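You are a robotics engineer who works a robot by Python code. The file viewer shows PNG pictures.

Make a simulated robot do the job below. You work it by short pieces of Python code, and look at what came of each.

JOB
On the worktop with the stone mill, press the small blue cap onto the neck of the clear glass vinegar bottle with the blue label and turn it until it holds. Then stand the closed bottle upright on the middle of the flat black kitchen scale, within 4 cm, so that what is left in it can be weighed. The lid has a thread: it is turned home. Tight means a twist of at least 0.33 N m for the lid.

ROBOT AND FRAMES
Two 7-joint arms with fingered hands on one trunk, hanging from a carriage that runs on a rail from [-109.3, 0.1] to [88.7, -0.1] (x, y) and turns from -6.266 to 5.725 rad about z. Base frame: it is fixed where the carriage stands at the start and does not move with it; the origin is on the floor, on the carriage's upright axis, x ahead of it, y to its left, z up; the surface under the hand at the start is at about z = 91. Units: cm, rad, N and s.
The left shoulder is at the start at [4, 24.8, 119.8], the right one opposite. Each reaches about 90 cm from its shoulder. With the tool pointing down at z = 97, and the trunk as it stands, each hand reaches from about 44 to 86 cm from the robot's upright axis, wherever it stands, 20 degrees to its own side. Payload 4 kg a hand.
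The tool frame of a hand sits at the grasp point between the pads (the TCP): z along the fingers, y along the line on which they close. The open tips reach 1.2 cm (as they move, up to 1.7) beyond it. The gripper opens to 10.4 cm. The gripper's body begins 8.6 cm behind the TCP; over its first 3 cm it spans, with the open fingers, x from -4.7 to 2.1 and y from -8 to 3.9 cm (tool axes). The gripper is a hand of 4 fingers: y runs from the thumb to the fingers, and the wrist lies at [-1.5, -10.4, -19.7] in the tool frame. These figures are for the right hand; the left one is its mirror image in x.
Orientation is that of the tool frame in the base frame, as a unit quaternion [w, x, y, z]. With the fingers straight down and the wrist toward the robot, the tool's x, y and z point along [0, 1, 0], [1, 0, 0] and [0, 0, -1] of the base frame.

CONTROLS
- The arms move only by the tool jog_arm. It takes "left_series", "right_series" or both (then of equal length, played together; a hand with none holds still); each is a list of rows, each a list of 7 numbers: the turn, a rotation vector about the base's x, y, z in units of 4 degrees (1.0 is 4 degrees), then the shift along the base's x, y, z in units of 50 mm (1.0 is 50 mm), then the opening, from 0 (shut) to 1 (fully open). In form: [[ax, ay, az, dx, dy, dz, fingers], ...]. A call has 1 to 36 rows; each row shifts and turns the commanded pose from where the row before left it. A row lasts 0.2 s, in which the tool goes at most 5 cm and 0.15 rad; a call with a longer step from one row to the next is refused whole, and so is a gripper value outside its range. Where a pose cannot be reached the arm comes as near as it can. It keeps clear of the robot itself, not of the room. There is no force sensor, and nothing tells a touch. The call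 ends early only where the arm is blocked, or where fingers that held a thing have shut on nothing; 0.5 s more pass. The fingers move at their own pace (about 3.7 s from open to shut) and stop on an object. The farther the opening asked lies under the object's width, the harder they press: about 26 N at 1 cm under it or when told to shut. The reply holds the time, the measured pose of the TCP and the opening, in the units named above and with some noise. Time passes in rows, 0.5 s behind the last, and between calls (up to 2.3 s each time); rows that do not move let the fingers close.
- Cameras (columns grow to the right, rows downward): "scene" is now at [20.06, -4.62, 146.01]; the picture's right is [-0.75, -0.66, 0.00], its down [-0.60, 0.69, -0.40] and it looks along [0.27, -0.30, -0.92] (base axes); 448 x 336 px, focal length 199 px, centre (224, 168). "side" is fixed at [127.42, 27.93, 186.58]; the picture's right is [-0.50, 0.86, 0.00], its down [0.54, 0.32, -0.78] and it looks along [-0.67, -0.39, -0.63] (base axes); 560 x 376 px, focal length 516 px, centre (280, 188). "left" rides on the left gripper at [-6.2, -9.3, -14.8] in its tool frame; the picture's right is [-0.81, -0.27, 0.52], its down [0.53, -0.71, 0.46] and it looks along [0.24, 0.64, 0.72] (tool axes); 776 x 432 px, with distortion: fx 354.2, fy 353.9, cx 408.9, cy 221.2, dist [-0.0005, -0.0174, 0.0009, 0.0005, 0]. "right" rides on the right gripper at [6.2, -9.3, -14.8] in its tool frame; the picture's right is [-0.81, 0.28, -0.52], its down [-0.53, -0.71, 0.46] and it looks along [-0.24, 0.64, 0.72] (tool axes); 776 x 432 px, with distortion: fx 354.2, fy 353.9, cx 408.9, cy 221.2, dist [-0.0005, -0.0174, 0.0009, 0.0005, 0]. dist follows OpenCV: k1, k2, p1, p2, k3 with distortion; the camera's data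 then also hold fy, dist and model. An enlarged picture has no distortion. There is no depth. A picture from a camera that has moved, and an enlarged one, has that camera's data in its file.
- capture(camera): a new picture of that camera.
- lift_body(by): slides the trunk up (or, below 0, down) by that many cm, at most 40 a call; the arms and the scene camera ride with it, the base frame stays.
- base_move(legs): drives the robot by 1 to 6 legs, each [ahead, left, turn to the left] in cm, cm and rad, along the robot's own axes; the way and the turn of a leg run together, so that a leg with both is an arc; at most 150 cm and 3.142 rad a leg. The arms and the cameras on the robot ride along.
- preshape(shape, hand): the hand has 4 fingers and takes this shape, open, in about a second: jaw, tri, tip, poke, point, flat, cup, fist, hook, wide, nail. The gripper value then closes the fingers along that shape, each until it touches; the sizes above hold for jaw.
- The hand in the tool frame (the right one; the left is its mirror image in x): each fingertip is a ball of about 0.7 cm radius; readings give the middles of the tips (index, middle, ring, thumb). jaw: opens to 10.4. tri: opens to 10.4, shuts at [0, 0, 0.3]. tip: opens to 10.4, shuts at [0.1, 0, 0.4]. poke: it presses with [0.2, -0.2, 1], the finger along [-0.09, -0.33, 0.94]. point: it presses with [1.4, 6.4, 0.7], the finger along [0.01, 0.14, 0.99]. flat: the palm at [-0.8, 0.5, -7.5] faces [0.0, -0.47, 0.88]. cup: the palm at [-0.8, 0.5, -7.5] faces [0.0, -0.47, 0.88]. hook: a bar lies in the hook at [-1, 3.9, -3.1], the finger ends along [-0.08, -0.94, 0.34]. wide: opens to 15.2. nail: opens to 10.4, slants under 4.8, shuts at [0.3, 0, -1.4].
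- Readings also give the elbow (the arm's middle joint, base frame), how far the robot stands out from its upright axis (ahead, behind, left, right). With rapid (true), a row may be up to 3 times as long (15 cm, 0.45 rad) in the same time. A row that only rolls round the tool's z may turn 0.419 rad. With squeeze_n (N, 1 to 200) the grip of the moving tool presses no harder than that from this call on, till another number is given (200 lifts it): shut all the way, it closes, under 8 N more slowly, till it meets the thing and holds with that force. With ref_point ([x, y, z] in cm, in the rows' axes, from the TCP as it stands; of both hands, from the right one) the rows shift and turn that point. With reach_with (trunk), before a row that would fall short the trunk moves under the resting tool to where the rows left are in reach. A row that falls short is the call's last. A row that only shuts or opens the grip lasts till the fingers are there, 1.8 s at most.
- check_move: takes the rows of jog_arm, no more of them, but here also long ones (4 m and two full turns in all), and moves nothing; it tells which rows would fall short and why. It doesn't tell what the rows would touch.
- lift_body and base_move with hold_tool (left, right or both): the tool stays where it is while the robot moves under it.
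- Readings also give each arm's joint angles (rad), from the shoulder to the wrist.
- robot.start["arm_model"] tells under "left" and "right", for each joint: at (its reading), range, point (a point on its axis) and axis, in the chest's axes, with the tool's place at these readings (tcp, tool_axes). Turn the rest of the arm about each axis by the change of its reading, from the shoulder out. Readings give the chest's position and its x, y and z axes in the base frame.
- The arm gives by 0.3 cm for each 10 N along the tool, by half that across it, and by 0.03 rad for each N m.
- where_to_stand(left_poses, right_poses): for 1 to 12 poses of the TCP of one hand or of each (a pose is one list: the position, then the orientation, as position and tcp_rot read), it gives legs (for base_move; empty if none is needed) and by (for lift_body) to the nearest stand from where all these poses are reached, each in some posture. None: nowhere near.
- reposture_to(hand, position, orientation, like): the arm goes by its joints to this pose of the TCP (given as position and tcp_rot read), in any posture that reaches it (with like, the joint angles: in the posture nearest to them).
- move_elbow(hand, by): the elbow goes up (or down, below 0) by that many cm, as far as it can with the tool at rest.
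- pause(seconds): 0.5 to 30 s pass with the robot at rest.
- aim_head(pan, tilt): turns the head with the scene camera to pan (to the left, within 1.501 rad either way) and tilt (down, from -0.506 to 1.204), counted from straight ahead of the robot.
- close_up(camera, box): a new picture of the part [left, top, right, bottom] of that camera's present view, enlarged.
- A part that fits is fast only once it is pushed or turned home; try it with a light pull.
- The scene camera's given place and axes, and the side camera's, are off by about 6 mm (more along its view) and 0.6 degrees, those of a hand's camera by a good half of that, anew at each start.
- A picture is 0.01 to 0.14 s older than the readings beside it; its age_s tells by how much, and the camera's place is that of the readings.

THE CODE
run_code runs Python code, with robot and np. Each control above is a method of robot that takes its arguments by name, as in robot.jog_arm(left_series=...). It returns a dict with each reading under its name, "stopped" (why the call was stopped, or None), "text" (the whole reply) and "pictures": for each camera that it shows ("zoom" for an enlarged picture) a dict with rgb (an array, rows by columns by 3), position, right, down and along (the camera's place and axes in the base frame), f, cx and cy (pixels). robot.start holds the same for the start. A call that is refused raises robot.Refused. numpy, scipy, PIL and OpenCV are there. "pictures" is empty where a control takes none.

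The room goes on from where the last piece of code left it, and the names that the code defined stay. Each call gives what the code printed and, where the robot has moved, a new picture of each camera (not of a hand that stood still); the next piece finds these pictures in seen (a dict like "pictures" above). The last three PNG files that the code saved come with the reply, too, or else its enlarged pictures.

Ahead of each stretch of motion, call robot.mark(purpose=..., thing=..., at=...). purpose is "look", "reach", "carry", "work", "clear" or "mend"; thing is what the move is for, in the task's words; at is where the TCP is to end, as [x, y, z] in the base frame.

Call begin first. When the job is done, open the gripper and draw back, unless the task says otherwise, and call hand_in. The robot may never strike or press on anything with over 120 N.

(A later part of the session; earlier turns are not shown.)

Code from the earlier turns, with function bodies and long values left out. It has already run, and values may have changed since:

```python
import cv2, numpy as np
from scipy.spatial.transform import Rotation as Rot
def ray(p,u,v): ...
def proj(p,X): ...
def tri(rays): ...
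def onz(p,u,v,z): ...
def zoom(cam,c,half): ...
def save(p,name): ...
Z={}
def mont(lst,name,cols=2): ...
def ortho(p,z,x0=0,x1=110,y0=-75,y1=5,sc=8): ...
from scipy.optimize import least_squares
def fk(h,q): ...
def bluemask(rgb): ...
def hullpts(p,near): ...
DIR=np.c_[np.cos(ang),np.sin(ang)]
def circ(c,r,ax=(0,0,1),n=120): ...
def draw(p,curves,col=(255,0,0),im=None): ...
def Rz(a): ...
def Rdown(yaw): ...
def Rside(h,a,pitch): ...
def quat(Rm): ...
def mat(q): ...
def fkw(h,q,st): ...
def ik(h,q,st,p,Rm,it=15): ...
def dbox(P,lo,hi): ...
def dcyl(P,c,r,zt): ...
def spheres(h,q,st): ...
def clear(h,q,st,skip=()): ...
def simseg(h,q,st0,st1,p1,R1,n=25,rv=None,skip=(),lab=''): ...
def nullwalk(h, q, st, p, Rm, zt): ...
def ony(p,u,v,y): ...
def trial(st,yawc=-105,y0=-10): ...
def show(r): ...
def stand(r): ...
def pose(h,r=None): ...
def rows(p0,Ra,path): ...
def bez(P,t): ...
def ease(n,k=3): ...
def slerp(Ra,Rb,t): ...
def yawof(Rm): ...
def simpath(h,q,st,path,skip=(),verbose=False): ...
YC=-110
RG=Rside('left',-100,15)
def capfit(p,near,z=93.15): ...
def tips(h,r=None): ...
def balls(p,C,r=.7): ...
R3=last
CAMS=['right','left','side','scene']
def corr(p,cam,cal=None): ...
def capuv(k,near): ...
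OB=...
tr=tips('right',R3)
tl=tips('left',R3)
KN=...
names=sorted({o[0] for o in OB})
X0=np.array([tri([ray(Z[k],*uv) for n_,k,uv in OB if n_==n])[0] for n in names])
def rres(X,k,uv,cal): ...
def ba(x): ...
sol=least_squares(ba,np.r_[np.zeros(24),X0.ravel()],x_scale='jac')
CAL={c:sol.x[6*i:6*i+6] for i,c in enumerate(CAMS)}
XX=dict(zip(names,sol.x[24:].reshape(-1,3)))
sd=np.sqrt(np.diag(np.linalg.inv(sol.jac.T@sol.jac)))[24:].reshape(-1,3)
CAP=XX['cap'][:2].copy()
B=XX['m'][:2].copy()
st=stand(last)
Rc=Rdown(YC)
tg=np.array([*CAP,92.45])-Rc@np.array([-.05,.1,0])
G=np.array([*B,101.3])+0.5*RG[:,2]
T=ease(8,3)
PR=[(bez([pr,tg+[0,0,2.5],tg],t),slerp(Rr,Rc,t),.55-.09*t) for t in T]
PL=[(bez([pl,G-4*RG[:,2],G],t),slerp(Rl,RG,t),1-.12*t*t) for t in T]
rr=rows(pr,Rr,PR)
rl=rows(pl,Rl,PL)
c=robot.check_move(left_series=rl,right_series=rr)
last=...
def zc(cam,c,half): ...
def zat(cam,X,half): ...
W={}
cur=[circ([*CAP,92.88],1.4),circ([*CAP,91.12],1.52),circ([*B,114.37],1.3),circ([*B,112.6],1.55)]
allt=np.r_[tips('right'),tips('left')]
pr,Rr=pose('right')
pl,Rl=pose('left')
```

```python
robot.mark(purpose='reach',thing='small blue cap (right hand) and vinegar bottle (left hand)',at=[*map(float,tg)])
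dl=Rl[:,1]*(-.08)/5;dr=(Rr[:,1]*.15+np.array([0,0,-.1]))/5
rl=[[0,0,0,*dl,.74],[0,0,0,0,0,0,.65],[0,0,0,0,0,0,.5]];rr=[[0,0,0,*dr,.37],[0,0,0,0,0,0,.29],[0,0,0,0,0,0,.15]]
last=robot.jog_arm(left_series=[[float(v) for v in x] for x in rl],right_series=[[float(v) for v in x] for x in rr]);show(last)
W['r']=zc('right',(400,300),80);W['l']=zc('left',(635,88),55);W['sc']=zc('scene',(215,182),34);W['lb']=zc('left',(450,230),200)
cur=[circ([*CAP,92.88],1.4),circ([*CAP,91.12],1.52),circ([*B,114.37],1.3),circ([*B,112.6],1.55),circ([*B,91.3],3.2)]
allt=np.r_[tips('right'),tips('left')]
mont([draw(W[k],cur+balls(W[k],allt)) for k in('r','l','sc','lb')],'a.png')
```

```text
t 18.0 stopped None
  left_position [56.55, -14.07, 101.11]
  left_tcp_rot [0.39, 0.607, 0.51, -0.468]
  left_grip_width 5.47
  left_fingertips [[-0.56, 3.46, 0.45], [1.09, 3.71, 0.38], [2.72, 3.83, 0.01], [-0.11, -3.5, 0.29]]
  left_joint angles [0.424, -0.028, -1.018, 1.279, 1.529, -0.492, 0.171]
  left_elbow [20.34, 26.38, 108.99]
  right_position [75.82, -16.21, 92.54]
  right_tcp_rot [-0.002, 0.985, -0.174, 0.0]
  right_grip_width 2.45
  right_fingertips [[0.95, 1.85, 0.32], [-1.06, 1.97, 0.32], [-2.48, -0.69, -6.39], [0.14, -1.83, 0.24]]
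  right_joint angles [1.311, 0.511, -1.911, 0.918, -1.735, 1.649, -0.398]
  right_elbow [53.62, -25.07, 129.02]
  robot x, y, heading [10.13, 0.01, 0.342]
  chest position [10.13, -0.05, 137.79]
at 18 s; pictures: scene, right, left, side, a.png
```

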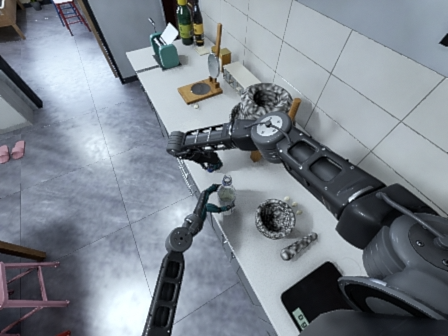

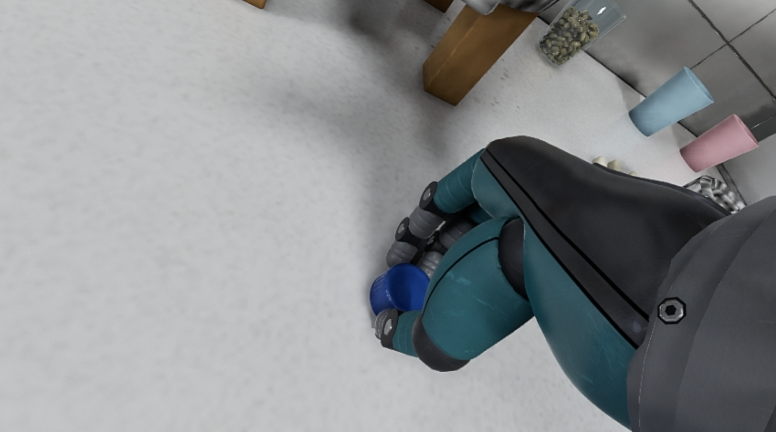

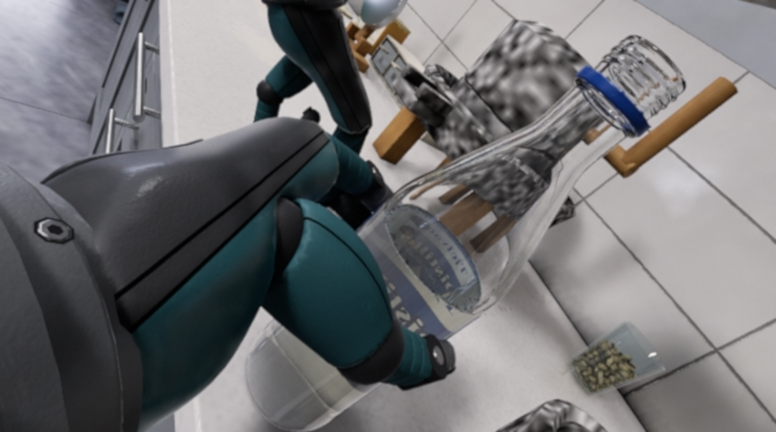

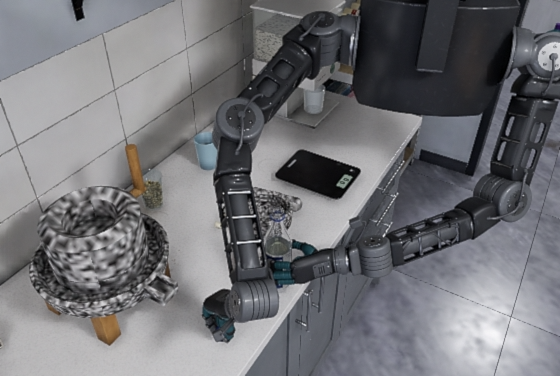

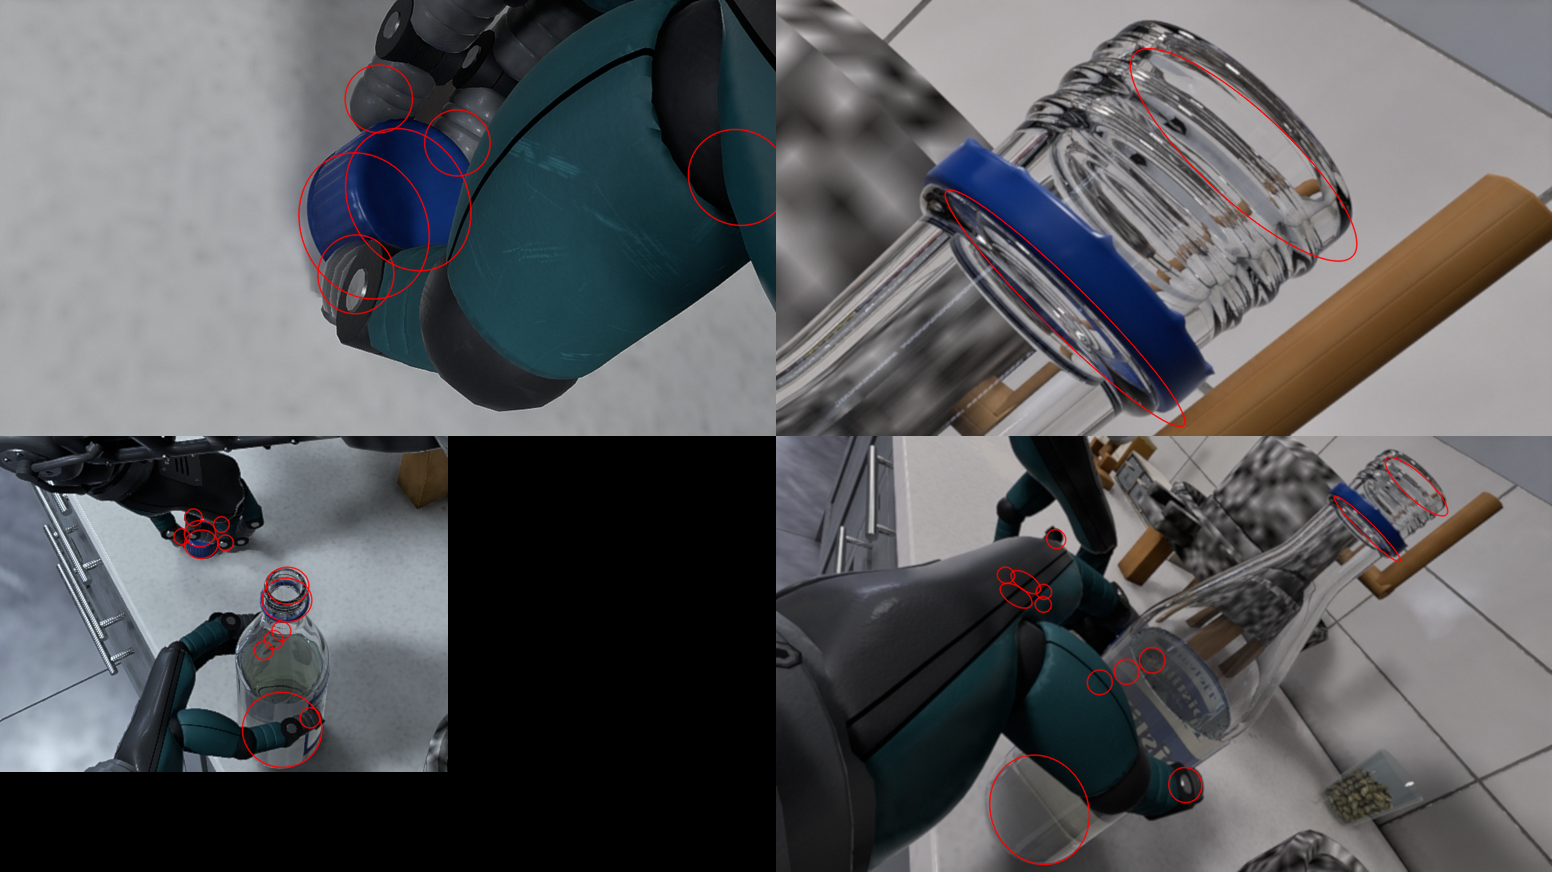

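```python
pr,Rr=pose('right');pr=tg+dr*5;st=stand(last)
def carry(ys,n=20):
    T=ease(n);hov=np.array([*B,116.9])-Rdown(ys)@np.array([-.05,.13,0])
    return [(bez([pr,pr+[0,0,20],[70,-15,124],hov+[0,0,4],hov],t),Rdown(YC+(ys-YC)*t),.1) for t in T],hov
for ys in(-45,-35,-25,-15,0):
    PR,hov=carry(ys);print('==',ys)
    q=simpath('right',last['right_joint angles'],st,PR,skip=('top',))
    rest=[(hov-[0,0,2.6],Rdown(ys),.1)]+[(hov-[0,0,2.6],Rdown(y),.1) for y in np.linspace(ys,-310,14)[1:]]
    c=robot.check_move(right_series=rows(pr,Rdown(YC),PR+rest));print(c['text'][:700]);print([round(y) for y in np.linspace(ys,-310,14)])
PR,hov=carry(-30);q=simpath('right',last['right_joint angles'],st,PR+[(hov-[0,0,2.6],Rdown(y),.1) for y in np.arange(-30,-311,-20)],skip=('top','bottle'),verbose=True)
```

```text
== -45
  right err 0.000 jump 0.13 q [ 1.87  1.09 -1.92  2.42 -1.97  1.9  -0.75] elb [ 48. -42. 142.] {'bottle': 3.9, 'mill': 6.4, 'spout': 2.5}
every row is in reach
right fingertips at the last pose, as now bent (base frame): [[57.2, -11.6, 114.1], [58.8, -12.6, 114.1], [58.3, -15.6, 120.8], [55.5, -14.8, 114.2]]
[-45, -65, -86, -106, -127, -147, -167, -188, -208, -228, -249, -269, -290, -310]
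== -35
  right err 0.000 jump 0.14 q [ 1.88  1.16 -1.93  2.47 -2.06  1.83 -0.93] elb [ 46. -44. 142.] {'bottle': 3.9, 'mill': 6.4, 'spout': 2.4}
every row is in reach
right fingertips at the last pose, as now bent (base frame): [[57.2, -11.6, 114.1], [58.8, -12.7, 114.1], [58.3, -15.6, 120.8], [55.5, -14.9, 114.2]]
[-35, -56, -77, -98, -120, -141, -162, -183, -204, -225, -247, -268, -289, -310]
== -25
  right err 0.003 jump 0.14 q [ 1.92  1.23 -1.97  2.51 -2.13  1.74 -1.11] elb [ 45. -45. 141.] {'bottle': 4.0, 'mill': 6.4, 'spout': 2.3}
every row is in reach
right fingertips at the last pose, as now bent (base frame): [[57.2, -11.6, 114.1], [58.8, -12.7, 114.1], [58.3, -15.6, 120.8], [55.5, -14.9, 114.2]]
[-25, -47, -69, -91, -113, -135, -157, -178, -200, -222, -244, -266, -288, -310]
== -15
  right err 0.033 jump 0.17 q [ 2.23  1.23 -2.29  2.51 -2.13  1.54 -1.26] elb [ 43. -46. 144.] {'bottle': 3.7, 'mill': 6.3, 'spout': 2.2}
right hand would fall short: row 19, 20, 21, 34 (row 19: joint 4 at its end (1 is at the shoulder); short by 0.8 cm and 0.07 rad; another posture of the arm reaches the last pose; with reach_with the robot looks for a place from which the rows are in reach)
right fingertips at the last pose, as now bent (base frame): [[57.2, -11.6, 114.1], [58.7, -12.7, 114.1], [58.2, -15.7, 120.8], [55.5, -14.9, 114.2]]
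[-15, -38, -60, -83, -106, -128, -151, -174, -197, -219, -242, -265, -287, -310]
== 0
  right err 0.058 jump 0.19 q [ 2.27  1.36 -2.32  2.51 -2.17  1.39 -1.59] elb [ 41. -49. 142.] {'bottle': 3.1, 'mill': 6.3, 'spout': 2.1}
right hand would fall short: row 18, 19, 20, 21, 22, 34 (row 18: joint 4 at its end (1 is at the shoulder); short by 1.3 cm and 0.105 rad; another posture of the arm reaches the last pose; with reach_with the robot looks for a place from which the rows are in reach)
right fingertips at the last pose, as now bent (base frame): [[57.2, -11.7, 114.1], [58.7, -12.7, 114.1], [58.2, -15.7, 120.8], [55.4, -14.9, 114.2]]
[0, -24, -48, -72, -95, -119, -143, -167, -191, -215, -238, -262, -286, -310]
[ 75.8 -16.   93.8] -109 [ 1.34  0.54 -1.92  0.98 -1.74  1.67 -0.4 ] [ 54. -26. 130.] 0.0
[ 75.7 -16.   96.6] -106 [ 1.4   0.59 -1.92  1.09 -1.76  1.7  -0.4 ] [ 54. -27. 132.] 0.0
[ 75.3 -16.  100.6] -101 [ 1.48  0.66 -1.92  1.23 -1.78  1.75 -0.42] [ 54. -29. 134.] 0.0
[ 74.8 -15.9 104.2] -97 [ 1.55  0.71 -1.92  1.36 -1.79  1.79 -0.45] [ 54. -31. 136.] 0.0
[ 74.  -15.8 107.4] -92 [ 1.61  0.76 -1.92  1.47 -1.81  1.83 -0.49] [ 53. -32. 138.] 0.0
[ 73.1 -15.6 110.3] -88 [ 1.67  0.81 -1.92  1.57 -1.82  1.86 -0.53] [ 53. -34. 139.] 0.0
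[ 71.9 -15.5 112.8] -83 [ 1.72  0.85 -1.91  1.66 -1.83  1.89 -0.56] [ 52. -35. 140.] 0.0
[ 70.6 -15.3 114.8] -79 [ 1.77  0.88 -1.9   1.76 -1.84  1.91 -0.6 ] [ 51. -36. 141.] 0.0
[ 69.2 -15.1 116.6] -74 [ 1.8   0.92 -1.9   1.85 -1.84  1.93 -0.64] [ 51. -37. 142.] 0.0
[ 67.6 -14.9 117.9] -70 [ 1.84  0.95 -1.89  1.93 -1.85  1.95 -0.67] [ 50. -38. 142.] 0.0
[ 66.  -14.7 118.9] -66 [ 1.86  0.98 -1.88  2.02 -1.86  1.95 -0.7 ] [ 50. -39. 143.] 0.0
[ 64.3 -14.5 119.5] -61 [ 1.88  1.01 -1.88  2.1  -1.87  1.95 -0.73] [ 49. -40. 143.] 0.0
[ 62.7 -14.3 119.8] -57 [ 1.9   1.04 -1.88  2.18 -1.88  1.95 -0.76] [ 48. -41. 143.] 0.0
[ 61.1 -14.1 119.9] -52 [ 1.91  1.07 -1.88  2.25 -1.9   1.94 -0.79] [ 48. -41. 143.] 0.0
[ 59.7 -13.9 119.6] -48 [ 1.91  1.09 -1.88  2.32 -1.92  1.92 -0.82] [ 47. -42. 143.] 0.0
[ 58.4 -13.8 119.2] -43 [ 1.91  1.11 -1.89  2.38 -1.95  1.9  -0.86] [ 47. -43. 143.] 0.0
[ 57.4 -13.7 118.5] -39 [ 1.91  1.14 -1.9   2.43 -1.99  1.87 -0.9 ] [ 47. -43. 142.] 0.0
[ 56.8 -13.6 117.8] -34 [ 1.9   1.17 -1.92  2.47 -2.04  1.84 -0.95] [ 46. -44. 142.] 0.0
[ 56.6 -13.6 117.2] -31 [ 1.9   1.18 -1.93  2.49 -2.08  1.81 -1.  ] [ 46. -44. 141.] 0.0
[ 56.6 -13.6 116.9] -30 [ 1.89  1.19 -1.94  2.49 -2.1   1.79 -1.02] [ 46. -45. 141.] 0.0
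[ 56.6 -13.6 114.3] -30 [ 1.84  1.18 -1.99  2.49 -2.18  1.76 -0.98] [ 46. -44. 141.] 0.0
[ 56.6 -13.6 114.3] -50 [ 1.8   1.06 -1.94  2.38 -1.99  1.91 -0.64] [ 49. -41. 141.] 0.0
[ 56.6 -13.6 114.3] -70 [ 1.76  0.98 -1.89  2.26 -1.79  2.   -0.33] [ 50. -39. 141.] 0.0
[ 56.6 -13.6 114.3] -90 [ 1.78  0.92 -1.91  2.14 -1.58  2.01 -0.04] [ 51. -37. 141.] 0.0
[ 56.6 -13.6 114.3] -110 [ 1.76  0.91 -1.89  2.02 -1.4   2.    0.23] [ 51. -37. 141.] 0.0
[ 56.6 -13.6 114.3] -130 [ 1.74  0.93 -1.87  1.93 -1.24  1.96  0.49] [ 51. -37. 141.] 0.0
[ 56.6 -13.6 114.3] -150 [ 1.73  0.97 -1.86  1.86 -1.11  1.89  0.73] [ 50. -39. 140.] 0.0
[ 56.6 -13.6 114.3] -170 [ 1.72  1.04 -1.85  1.84 -1.01  1.78  0.97] [ 49. -40. 140.] 0.0
[ 56.6 -13.6 114.3] 170 [ 1.72  1.12 -1.85  1.85 -0.94  1.64  1.21] [ 47. -43. 139.] 0.0
[ 56.6 -13.6 114.3] 150 [ 1.73  1.23 -1.85  1.9  -0.92  1.48  1.45] [ 45. -45. 139.] 0.0
[ 56.6 -13.6 114.3] 130 [ 1.74  1.35 -1.86  1.98 -0.94  1.3   1.71] [ 42. -48. 139.] 0.0
[ 56.6 -13.6 114.3] 110 [ 1.75  1.46 -1.87  2.09 -1.04  1.12  2.02] [ 39. -50. 138.] 0.0
[ 56.6 -13.6 114.3] 90 [ 1.76  1.57 -1.88  2.21 -1.22  0.96  2.41] [ 36. -51. 137.] 0.0
[ 56.6 -13.6 114.3] 70 [ 1.76  1.65 -1.88  2.33 -1.52  0.86  2.9 ] [ 34. -52. 137.] 0.0
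[ 56.6 -13.6 114.3] 50 [ 2.62  2.22 -2.57  2.45 -1.87  1.24  3.  ] [ 25. -50. 121.] 0.166
  right err 0.166 jump 0.86 q [ 2.62  2.22 -2.57  2.45 -1.87  1.24  3.  ] elb [ 25. -50. 121.] {'mill': 6.4, 'spout': 2.3}
at 18 s; pictures: scene, side
```

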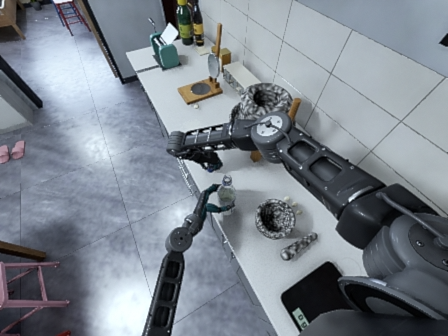

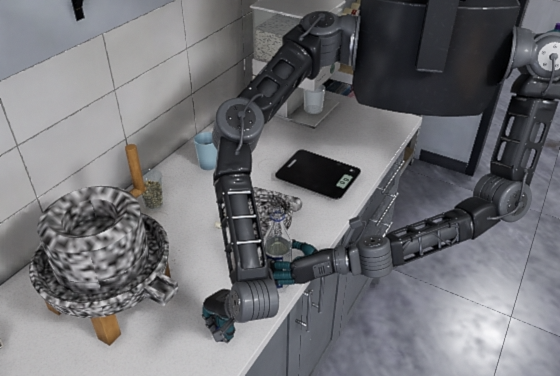

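```python
YS=-30;PR,hov=carry(YS,18)
rr=rows(pr,Rdown(YC),PR);rl=[[0,0,0,0,0,0,.35]]*len(rr)
robot.mark(purpose='carry',thing='small blue cap',at=[float(B[0]),float(B[1]),114.5])
last=robot.jog_arm(left_series=rl,right_series=rr);show(last)
cmd_r=(hov.copy(),Rdown(YS))
```

```text
t 19.8 stopped stopped in row 7 (right hand): the held thing left the tool; the commanded pose is now the measured one
  left_position [56.58, -14.05, 101.12]
  left_tcp_rot [0.391, 0.607, 0.509, -0.468]
  left_grip_width 5.15
  left_fingertips [[-0.56, 3.46, 0.45], [1.13, 3.56, 0.4], [2.78, 3.68, -0.03], [-0.08, -3.47, 0.26]]
  left_joint angles [0.424, -0.028, -1.018, 1.274, 1.541, -0.492, 0.159]
  left_elbow [20.68, 26.19, 108.89]
  right_position [71.38, -15.3, 114.32]
  right_tcp_rot [0.0, 0.997, 0.083, 0.001]
  right_grip_width 0.87
  right_fingertips [[0.79, 1.19, 0.33], [-0.9, 0.98, 0.27], [-2.5, -0.75, -5.62], [0.19, -0.74, 0.21]]
  right_joint angles [1.808, 0.853, -1.974, 1.716, -1.796, 1.874, -0.583]
  right_elbow [51.62, -35.35, 142.17]
  robot x, y, heading [10.14, 0.01, 0.342]
  chest position [10.09, 0.02, 137.89]
at 20 s; pictures: scene, right, left, side
```

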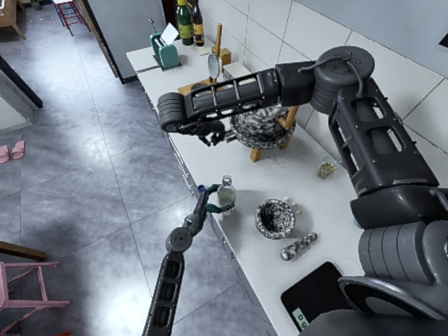

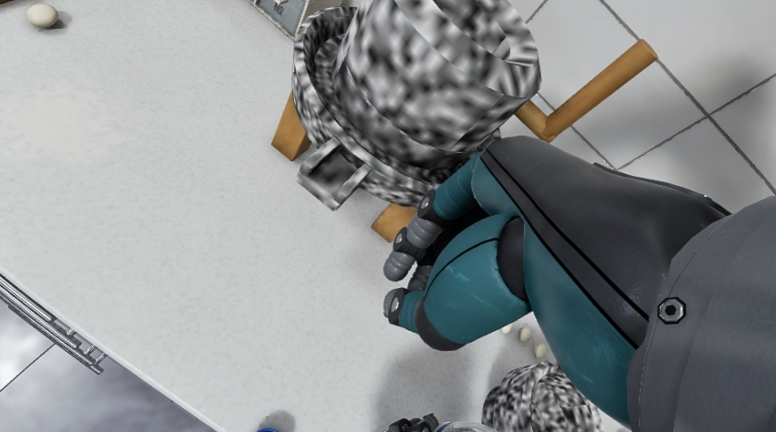

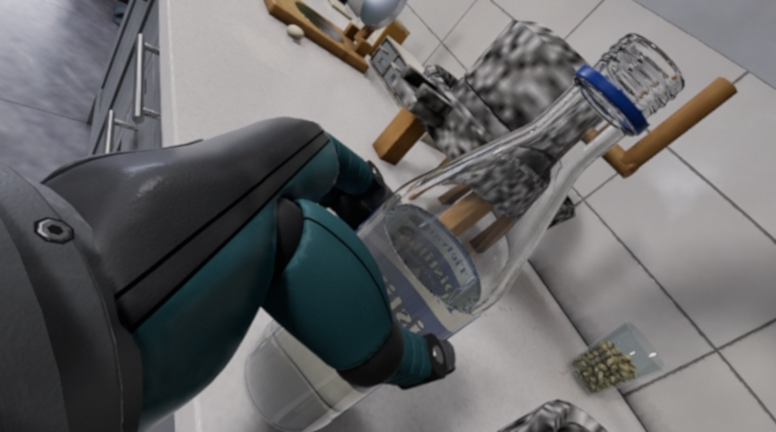

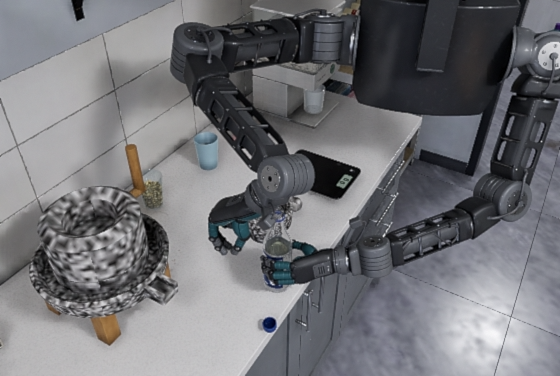

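```python
W['sd']=zc('side',(269,324),32);W['r']=zc('right',(272,400),36);W['sc']=zc('scene',(205,188),28)
for k in('sd','r','sc'):save(W[k],k+'.png')
print(onz(corr(seen['side'],'side'),269,324,92))
```

```text
[68.38635249 -8.67376816 92.        ]
at 20 s; pictures: sd.png, r.png, sc.png
```

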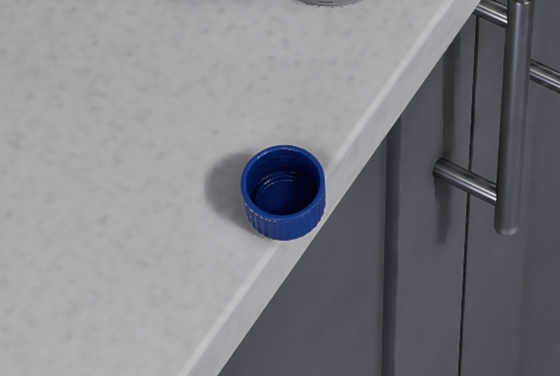

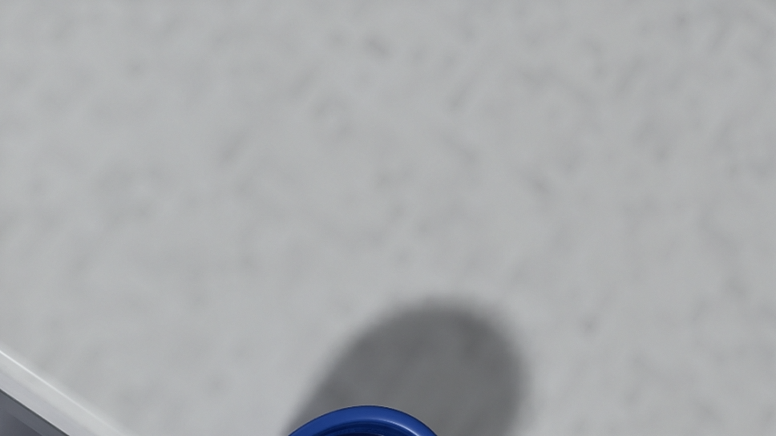

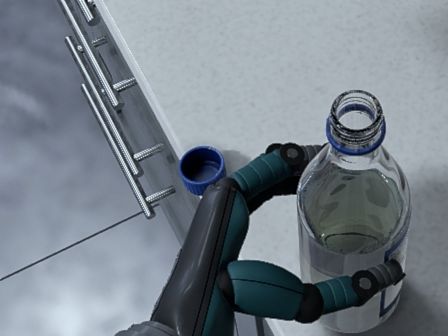

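```python
C2,res=tri([ray(W['sd'],283,180),ray(W['sc'],202.5,164)]);print('rim centre',C2,res,onz(W['sd'],283,180,92.9),onz(W['sc'],202.5,164,92.9))
print('edge',onz(W['sd'],186,376,91.1),onz(W['sd'],455,0,91.1),onz(W['r'],0,352,91.1),onz(W['sc'],104,0,91.1))
C2=np.array([C2[0],C2[1],92.05])
st=stand(last);pl,Rl=pose('left')
def Rflip(a,pitch): return Rside('right',a,pitch)
for st2 in((14,0,137.8),(14,0,133),(16,-5,135)):
    print('=====',st2)
    q=simseg('right',last['right_joint angles'],st,st2,None,None,lab='hold')
    q=simseg('right',q,st2,st2,[*B,128],Rdown(20),lab='park');q=simseg('right',q,st2,st2,[*B,114.3],Rdown(20),lab='down',skip=('bottle',))
    for k in range(3): q=simseg('right',q,st2,st2,[*B,114],None,n=12,rv=[0,0,-np.radians(103)],skip=('bottle',),lab='turn')
    q=simseg('left',last['left_joint angles'],st,st,pl-9*Rl[:,2],Rl,lab='back');q=simseg('left',q,st,st2,None,None,lab='hold')
    Rp=Rside('left',-80,20)
    q=simseg('left',q,st2,st2,C2-6*Rp[:,2],Rp,lab='pre');q=simseg('left',q,st2,st2,C2,Rp,lab='pick')
    q0=simseg('left',q,st2,st2,[73,-15,100],Rside('left',-95,20),lab='in')
    Ra=Rside('left',-95,20)
    for ax in(-65,-50):
      for sg in(1,-1):
        u=np.array([np.cos(np.radians(ax)),np.sin(np.radians(ax)),0])
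        q=simseg('left',q0,st2,st2,[74,-16,104],None,rv=sg*np.pi*u,lab='flip %d %d'%(ax,sg))
        Rf=Rot.from_rotvec(np.pi*u).as_matrix()@Ra
        q=simseg('left',q,st2,st2,[*B,115],Rf,lab='   neck',skip=('bottle',))
```

```text
rim centre [68.70755601 -8.38906703 93.09718592] [array([ 0.01, -0.04,  0.01]), array([-0.01,  0.04, -0.01])] [68.58110847 -8.41668277 92.9       ] [68.82483296 -8.46375735 92.9       ]
edge [76.48293892 -7.70881454 91.1       ] [56.41094866 -7.69052225 91.1       ] [74.12058417 -8.16843453 91.1       ] [86.30664562 -8.15963755 91.1       ]
===== (14, 0, 137.8)
  right hold err 0.000 jump 0.02 q [ 1.74  0.37 -1.9   1.49 -1.78  1.84 -0.67] elb [ 49. -34. 142.] {}
  right park err 0.000 jump 0.08 q [ 2.07  1.05 -1.75  2.36 -1.76  1.22 -2.11] elb [ 35. -52. 146.] {'shelf': 5.8, 'bottle': 5.5}
  right down err 0.000 jump 0.02 q [ 1.82  1.04 -1.95  2.4  -2.23  1.06 -1.93] elb [ 36. -51. 141.] {}
  right turn err 0.000 jump 0.18 q [ 1.68  0.49 -1.79  1.99 -1.69  2.01 -0.23] elb [ 48. -38. 140.] {}
  right turn err 0.000 jump 0.12 q [ 1.61  0.62 -1.73  1.64 -0.97  1.72  1.12] elb [ 46. -41. 138.] {}
  right turn err 0.000 jump 0.24 q [ 1.77  1.11 -1.91  2.18 -1.43  0.76  2.88] elb [ 35. -53. 140.] {}
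  left back err 0.000 jump 0.01 q [ 0.46  0.12 -0.93  1.38  1.62 -0.61  0.17] elb [ 20.  32. 110.] {'bottle': 1.6}
  left hold err 0.000 jump 0.02 q [ 0.19  0.54 -0.79  1.83  1.45 -0.35  0.45] elb [ 26.  40. 110.] {'bottle': 5.6}
  left pre err 0.000 jump 0.02 q [ 0.14  0.29 -0.64  1.5   1.03 -0.2   0.61] elb [ 25.  32. 107.] {'top': 3.8, 'bottle': 5.0}
  left pick err 0.000 jump 0.01 q [ 0.21  0.15 -0.7   1.32  1.01 -0.13  0.58] elb [ 27.  28. 107.] {'top': -0.3, 'bottle': 3.1}
  left in err 0.000 jump 0.02 q [ 0.57  0.13 -0.89  1.16  1.46 -0.31  0.36] elb [ 37.  27. 111.] {'top': -1.0, 'bottle': 3.1}
  left flip -65 1 err 0.000 jump 0.08 q [ 0.74  0.07 -1.26  0.83  0.12  0.83 -1.15] elb [ 41.  24. 114.] {'top': 1.2, 'bottle': 0.9, 'spout': 5.8}
  left    neck err 0.000 jump 0.07 q [ 0.43  0.49 -1.17  1.89  0.13  0.27 -1.32] elb [ 32.  38. 111.] {'top': 4.1}
  left flip -65 -1 err 0.000 jump 0.11 q [ 0.5  -0.1  -0.61  0.83  2.38 -0.92  2.33] elb [ 36.  20. 111.] {'top': 1.3, 'bottle': 5.1}
  left    neck err 0.000 jump 0.07 q [ 0.13  0.31 -0.84  1.89  2.2  -0.4   2.69] elb [ 24.  33. 107.] {'top': 4.1}
  left flip -50 1 err 0.000 jump 0.24 q [ 0.17 -0.4  -0.29  1.05 -0.91  0.59 -1.2 ] elb [ 26.  11. 109.] {'top': -0.4, 'bottle': -2.8, 'spout': 3.5}
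  left    neck err 0.000 jump 0.05 q [-0.29 -0.08 -0.73  1.92 -1.09  0.15 -0.92] elb [ 11.  20. 106.] {'top': 0.5, 'spout': 4.1}
  left flip -50 -1 err 0.000 jump 0.14 q [ 0.23 -0.27 -0.5   1.05  2.64 -0.5   1.75] elb [ 28.  15. 108.] {'top': 0.1, 'bottle': -1.0, 'spout': 3.5}
  left    neck err 0.000 jump 0.05 q [-0.23 -0.02 -0.78  1.92  2.55 -0.09  1.78] elb [ 13.  22. 106.] {'top': 0.5, 'spout': 4.1}
===== (14, 0, 133)
  right hold err 0.000 jump 0.02 q [ 1.81  0.38 -1.86  1.5  -1.74  1.9  -0.7 ] elb [ 49. -34. 140.] {}
  right park err 0.000 jump 0.08 q [ 2.08  1.04 -1.62  2.3  -1.64  1.31 -2.17] elb [ 35. -51. 142.] {'bottle': 5.5}
  right down err 0.000 jump 0.02 q [ 1.85  1.07 -1.82  2.41 -2.06  1.14 -2.01] elb [ 36. -52. 137.] {}
  right turn err 0.000 jump 0.19 q [ 1.83  0.49 -1.81  2.   -1.56  2.01 -0.25] elb [ 47. -38. 140.] {}
  right turn err 0.000 jump 0.12 q [ 1.8   0.61 -1.84  1.64 -0.82  1.72  1.1 ] elb [ 46. -41. 139.] {}
  right turn err 0.000 jump 0.24 q [ 2.11  1.07 -2.14  2.18 -1.22  0.73  2.83] elb [ 34. -52. 141.] {}
  left back err 0.000 jump 0.01 q [ 0.46  0.12 -0.93  1.38  1.62 -0.61  0.17] elb [ 20.  32. 110.] {'bottle': 1.6}
  left hold err 0.000 jump 0.03 q [ 0.22  0.57 -0.76  1.95  1.23 -0.4   0.74] elb [ 26.  41. 106.] {'bottle': 5.6}
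  left pre err 0.000 jump 0.02 q [ 0.11  0.29 -0.58  1.65  0.76 -0.32  0.88] elb [ 24.  32. 102.] {'top': 3.8, 'bottle': 5.0}
  left pick err 0.000 jump 0.01 q [ 0.16  0.14 -0.61  1.49  0.68 -0.28  0.86] elb [ 26.  27. 101.] {'top': -0.3, 'bottle': 3.1}
  left in err 0.000 jump 0.03 q [ 0.57  0.15 -0.84  1.31  1.16 -0.39  0.68] elb [ 37.  27. 107.] {'top': -1.0, 'bottle': 3.1}
  left flip -65 1 err 0.000 jump 0.09 q [ 0.6   0.08 -0.93  1.05 -0.38  0.71 -0.85] elb [ 38.  25. 107.] {'top': 1.2, 'bottle': 0.9, 'spout': 5.8}
  left    neck err 0.000 jump 0.05 q [ 0.39  0.46 -1.05  2.   -0.43  0.17 -0.75] elb [ 31.  37. 106.] {'top': 4.1}
  left flip -65 -1 err 0.000 jump 0.11 q [ 0.43 -0.1  -0.53  1.05  2.17 -0.85  2.54] elb [ 34.  20. 105.] {'top': 1.3, 'bottle': 5.1}
  left    neck err 0.000 jump 0.05 q [ 0.19  0.33 -0.85  2.    1.97 -0.33  3.  ] elb [ 26.  33. 102.] {'top': 4.1}
  left flip -50 1 err 0.000 jump 0.35 q [ 0.12 -0.4  -0.33  1.23 -1.1   0.49 -0.99] elb [ 25.  11. 104.] {'top': -0.4, 'bottle': -2.8, 'spout': 3.5}
  left    neck err 0.000 jump 0.04 q [-0.02  0.12 -0.94  2.03 -1.18 -0.2  -0.62] elb [ 19.  26. 100.] {'top': 0.5, 'spout': 4.1}
  left flip -50 -1 err 0.000 jump 0.15 q [ 0.2  -0.25 -0.53  1.24  2.51 -0.36  1.9 ] elb [ 27.  15. 103.] {'top': 0.1, 'bottle': -1.0, 'spout': 3.5}
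  left    neck err 0.000 jump 0.04 q [-0.14  0.03 -0.85  2.03  2.45  0.09  1.94] elb [ 15.  23. 101.] {'top': 0.5, 'spout': 4.1}
===== (16, -5, 135)
  right hold err 0.000 jump 0.02 q [ 1.78  0.28 -1.86  1.48 -1.75  1.87 -0.69] elb [ 49. -34. 141.] {}
  right park err 0.000 jump 0.08 q [ 2.04  0.96 -1.63  2.32 -1.68  1.25 -2.14] elb [ 35. -51. 144.] {'bottle': 5.5}
  right down err 0.000 jump 0.02 q [ 1.81  0.96 -1.84  2.4  -2.13  1.11 -1.97] elb [ 36. -52. 139.] {}
  right turn err 0.000 jump 0.18 q [ 1.76  0.4  -1.78  1.99 -1.61  2.01 -0.24] elb [ 47. -38. 140.] {}
  right turn err 0.000 jump 0.12 q [ 1.71  0.52 -1.77  1.63 -0.88  1.72  1.11] elb [ 46. -41. 138.] {}
  right turn err 0.000 jump 0.24 q [ 1.97  0.98 -2.04  2.18 -1.29  0.71  2.85] elb [ 35. -52. 142.] {}
  left back err 0.000 jump 0.01 q [ 0.46  0.12 -0.93  1.38  1.62 -0.61  0.17] elb [ 20.  32. 110.] {'bottle': 1.6}
  left hold err 0.000 jump 0.03 q [ 0.07  0.64 -0.69  2.02  1.18 -0.32  0.74] elb [ 28.  42. 108.] {'bottle': 5.6}
  left pre err 0.000 jump 0.02 q [-0.04  0.31 -0.48  1.72  0.76 -0.28  0.83] elb [ 24.  33. 104.] {'top': 3.8, 'bottle': 5.0}
  left pick err 0.000 jump 0.01 q [ 0.03  0.16 -0.51  1.56  0.68 -0.24  0.8 ] elb [ 26.  28. 103.] {'top': -0.3, 'bottle': 3.1}
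  left in err 0.000 jump 0.02 q [ 0.41  0.21 -0.73  1.43  1.04 -0.4   0.71] elb [ 38.  28. 106.] {'top': -1.0, 'bottle': 3.1}
  left flip -65 1 err 0.000 jump 0.09 q [ 0.44  0.15 -0.8   1.19 -0.49  0.69 -0.84] elb [ 38.  26. 107.] {'top': 1.2, 'bottle': 0.9, 'spout': 5.8}
  left    neck err 0.000 jump 0.05 q [ 0.19  0.49 -0.93  2.06 -0.56  0.19 -0.74] elb [ 31.  37. 106.] {'top': 4.1}
  left flip -65 -1 err 0.000 jump 0.10 q [ 0.3  -0.06 -0.43  1.19  2.1  -0.85  2.54] elb [ 34.  20. 105.] {'top': 1.3, 'bottle': 5.1}
  left    neck err 0.000 jump 0.05 q [-0.06  0.26 -0.66  2.06  1.81 -0.44  2.98] elb [ 23.  31. 103.] {'top': 4.1}
  left flip -50 1 err 0.000 jump 0.29 q [ 0.02 -0.4  -0.25  1.32 -1.11  0.53 -1.03] elb [ 25.  11. 105.] {'top': -0.4, 'bottle': -2.8, 'spout': 3.5}
  left    neck err 0.000 jump 0.04 q [-0.37 -0.06 -0.72  2.07 -1.39  0.08 -0.67] elb [ 12.  21. 104.] {'top': 0.5, 'spout': 4.1}
  left flip -50 -1 err 0.000 jump 0.16 q [ 0.1  -0.21 -0.47  1.32  2.54 -0.38  1.84] elb [ 27.  16. 104.] {'top': 0.1, 'bottle': -1.0, 'spout': 3.5}
  left    neck err 0.000 jump 0.04 q [-0.32 -0.01 -0.76  2.07  2.44 -0.02  1.82] elb [ 14.  23. 104.] {'top': 0.5, 'spout': 4.1}
at 20 s; pictures: none, as the robot has not moved
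```

```python
pl,Rl=pose('left');Rp=Rside('left',-85,20);pre=C2-8*Rp[:,2]+[0,0,2.0]
T=ease(9,2)
PL=[(pl,Rl,.85)]+[(bez([pl,pl-8*Rl[:,2],pl-13*Rl[:,2],pre],t),slerp(Rl,Rp,t),.85 if t<.5 else .6) for t in T]
simpath('left',last['left_joint angles'],st,PL,verbose=True)
rl=rows(pl,Rl,PL);c=robot.check_move(left_series=rl);print(c['text'])
if 'every row is in reach' in c['text']:
    robot.mark(purpose='mend',thing='small blue cap',at=[float(v) for v in C2])
    last=robot.jog_arm(left_series=rl);show(last)
```

```text
[ 56.6 -14.  101.1] -10 [ 0.42 -0.03 -1.02  1.27  1.55 -0.49  0.15] [ 21.  26. 109.] 0.0
[ 56.8 -12.7 101.5] -9 [ 0.43  0.01 -1.01  1.31  1.52 -0.49  0.2 ] [ 20.  27. 109.] 0.0
[ 57.4 -10.1 102.1] -7 [ 0.43  0.07 -1.01  1.38  1.48 -0.48  0.27] [ 20.  29. 109.] 0.0
[ 58.   -7.8 102.6] -5 [ 0.44  0.12 -0.99  1.42  1.45 -0.47  0.33] [ 20.  31. 109.] 0.0
[ 58.8  -5.8 102.7] -4 [ 0.45  0.15 -0.98  1.44  1.42 -0.46  0.37] [ 19.  32. 109.] 0.0
[ 60.   -4.1 102.4] -2 [ 0.45  0.16 -0.96  1.43  1.42 -0.46  0.38] [ 19.  33. 110.] 0.0
[ 61.6  -2.8 101.6] 0 [ 0.47  0.15 -0.95  1.38  1.44 -0.45  0.34] [ 20.  33. 110.] 0.0
[ 63.7  -1.8 100.2] 2 [ 0.48  0.12 -0.92  1.29  1.49 -0.44  0.26] [ 21.  32. 110.] 0.0
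[66.4 -1.1 98.1] 4 [ 0.51  0.03 -0.87  1.12  1.59 -0.45  0.09] [ 22.  29. 110.] 0.0
[68.1 -0.9 96.8] 5 [ 0.52 -0.03 -0.82  0.99  1.65 -0.46 -0.04] [ 24.  28. 111.] 0.0
  left err 0.000 jump 0.17 q [ 0.52 -0.03 -0.82  0.99  1.65 -0.46 -0.04] elb [ 24.  28. 111.] {'top': 6.1, 'mortar': 6.4, 'bottle': 1.7}
every row is in reach
left fingertips at the last pose, as now bent (base frame): [[71.6, -1.2, 97.2], [71.6, -0.6, 95.6], [71.6, 0.3, 94.1], [64.6, -1.6, 96.8]]
t 23.1 stopped None
  left_position [68.05, -0.84, 96.76]
  left_tcp_rot [0.424, 0.553, 0.604, -0.387]
  left_grip_width 6.15
  left_fingertips [[-0.65, 3.85, 0.42], [1.17, 3.88, 0.39], [2.8, 3.86, 0.15], [-0.03, -3.96, 0.31]]
  left_joint angles [0.515, -0.031, -0.81, 1.004, 1.632, -0.464, -0.03]
  left_elbow [23.29, 27.53, 110.71]
  right_position [71.39, -15.29, 114.3]
  right_tcp_rot [0.0, 0.997, 0.081, -0.001]
  right_grip_width 1.07
  right_fingertips [[0.81, 1.32, 0.45], [-0.88, 1.34, 0.4], [-2.47, -0.72, -5.45], [0.01, -1.33, 0.29]]
  right_joint angles [1.806, 0.852, -1.974, 1.712, -1.794, 1.874, -0.583]
  right_elbow [51.93, -35.37, 142.06]
  robot x, y, heading [10.14, 0.01, 0.342]
  chest position [10.09, 0.03, 137.9]
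at 23 s; pictures: scene, left, side
```

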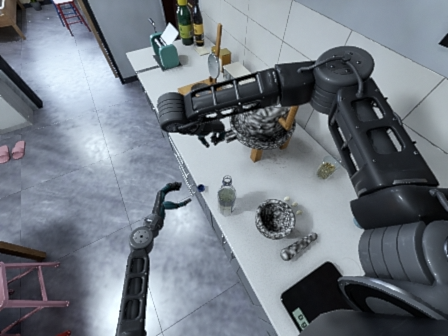

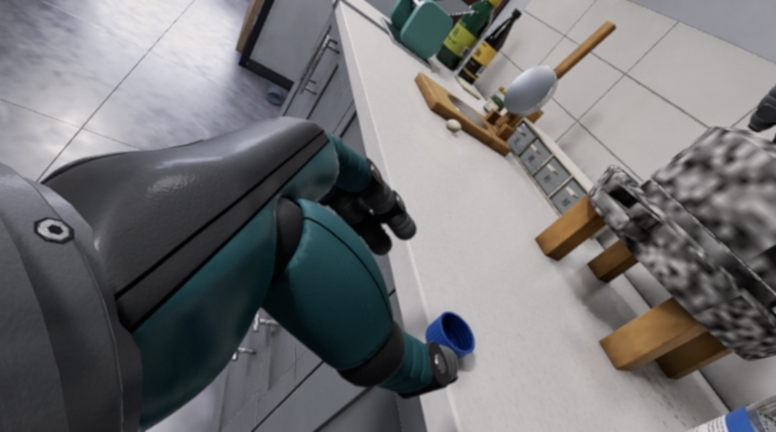

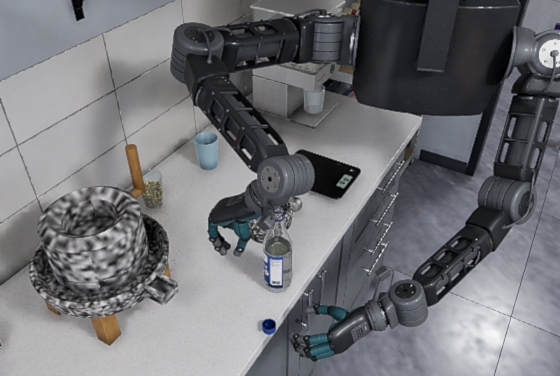

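```python
robot.mark(purpose='mend',thing='small blue cap',at=[float(v) for v in C2])
last=robot.base_move(legs=[[3.94,-0.68,-0.342]],hold_tool='both');show(last)
last=robot.preshape(shape='tip',hand='left');show(last)
W['sd']=zc('side',(310,330),40);W['l']=zc('left',(420,290),120);W['sc']=zat('scene',[67,-4,95],28)
for k in('sd','l','sc'):save(draw(W[k],balls(W[k],tips('left'))),k+'.png')
```

```text
t 26.8 stopped None
  left_position [67.81, -1.07, 96.84]
  left_tcp_rot [0.422, 0.553, 0.605, -0.386]
  left_grip_width 6.15
  left_fingertips [[-0.65, 3.85, 0.42], [1.17, 3.88, 0.39], [2.8, 3.86, 0.15], [-0.03, -3.96, 0.31]]
  left_joint angles [0.227, 0.424, -0.714, 1.553, 1.243, -0.241, 0.548]
  left_elbow [26.73, 36.12, 108.66]
  right_position [71.24, -15.27, 114.37]
  right_tcp_rot [0.0, 0.997, 0.083, 0.002]
  right_grip_width 1.07
  right_fingertips [[0.81, 1.32, 0.45], [-0.88, 1.34, 0.4], [-2.47, -0.72, -5.45], [0.01, -1.33, 0.29]]
  right_joint angles [1.731, 0.38, -1.883, 1.501, -1.792, 1.847, -0.663]
  right_elbow [49.26, -34.03, 141.89]
  robot x, y, heading [14.0, -0.54, 0.01]
  chest position [14.0, -0.1, 137.77]
t 27.7 stopped None
  left_position [67.94, -1.01, 96.86]
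  left_tcp_rot [0.423, 0.553, 0.606, -0.386]
  left_grip_width 9.75
  left_fingertips [[-0.1, 5.65, 0.39], [0.88, -0.37, -4.21], [2.5, -0.75, -4.97], [0.03, -5.88, 0.19]]
  left_joint angles [0.227, 0.424, -0.712, 1.553, 1.243, -0.241, 0.548]
  left_elbow [26.73, 36.12, 108.66]
  right_position [71.27, -15.25, 114.38]
  right_tcp_rot [-0.001, 0.997, 0.083, 0.002]
  right_grip_width 1.07
  right_fingertips [[0.81, 1.32, 0.45], [-0.88, 1.34, 0.4], [-2.47, -0.72, -5.45], [0.01, -1.33, 0.29]]
  right_joint angles [1.731, 0.38, -1.883, 1.501, -1.792, 1.847, -0.663]
  right_elbow [49.26, -34.03, 141.89]
  robot x, y, heading [14.01, -0.55, 0.01]
  chest position [14.02, -0.08, 137.77]
at 28 s; pictures: scene, left, side, sd.png, l.png, sc.png
```

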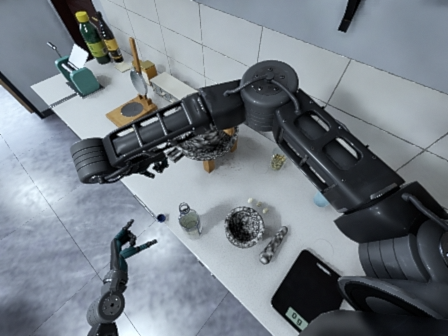

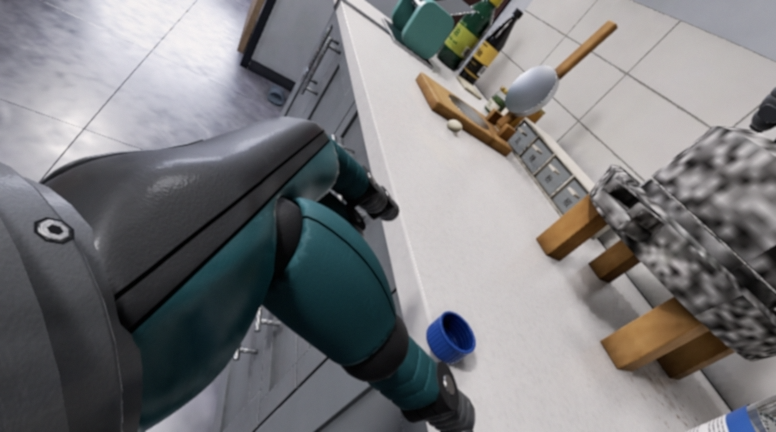

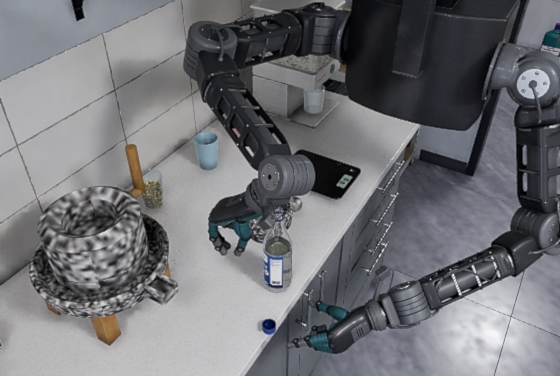

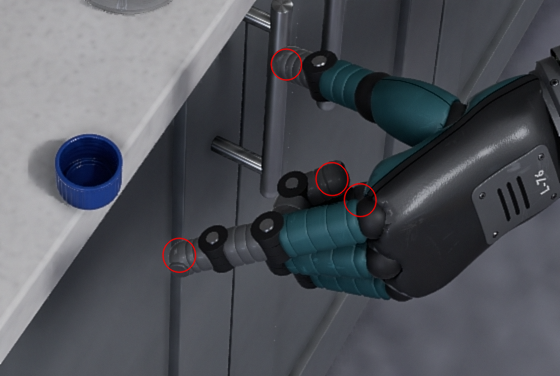

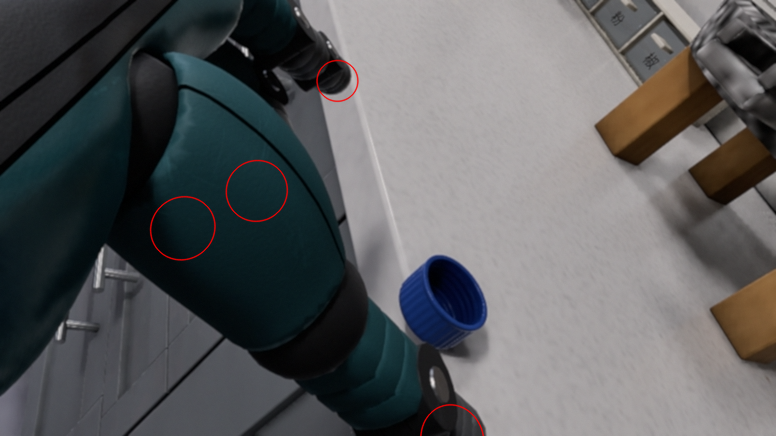

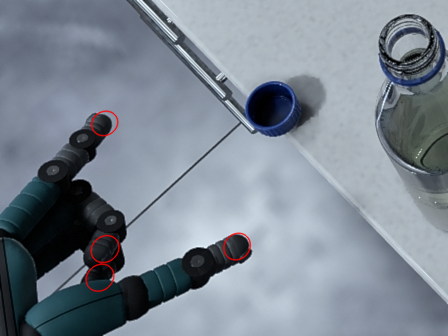

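```python
W['l2']=zc('left',(451,337),40);save(W['l2'],'a.png')
def capmodel(c,ax,r=1.51,h=1.78):
    # c: centre, ax: from open rim to closed top
    ax=np.array(ax,float);ax/=np.linalg.norm(ax);c=np.array(c,float)
    return [circ(c+ax*h/2,r-.14,ax),circ(c+ax*(h/2-.15),r-.02,ax),circ(c-ax*h/2,r,ax)]
def silres(p,near,c,ax,r=1.51,h=1.78):
    key=(id(p),near)
    if key not in _sc:_sc[key]=((hullpts(p,near)@DIR.T).max(0)+.5,p)
    dep=(np.array(c)-p['position'])@p['along']
    return ((proj(p,np.vstack(capmodel(c,ax,r,h)))@DIR.T).max(0)-_sc[key][0])*dep/p['f']
_sc={}
V=[(W['l2'],(330,260)),(W['sd'],(88,200)),(W['sc'],(275,130))]
for v in ([V[0]],[V[0],V[1]],[V[0],V[2]],V):
    r=least_squares(lambda x:np.concatenate([silres(p,n,x,(0,0,-1)) for p,n in v]),C2);print(np.round(r.x,2),np.round(r.fun.std(),3))
for p,n in V:
    r=least_squares(lambda x:silres(p,n,[*x,92.0],(0,0,-1)),C2[:2]);print('z fixed',np.round(r.x,2),np.round(r.fun.std(),3))
st=stand(last);print(st,fkw('left',last['left_joint angles'],st)[0])
```

```text
[68.79 -7.91 92.32] 0.022
[69.   -8.29 92.03] 0.028
[69.01 -8.26 92.04] 0.037
[69.01 -8.28 92.05] 0.036
z fixed [69.01 -8.28] 0.024
z fixed [68.97 -8.33] 0.018
z fixed [69.04 -8.27] 0.039
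(14.02, np.float64(0.26355872680311504), 137.77) [67.97885159 -0.83426417 96.81567829]
at 30 s; pictures: a.png
```

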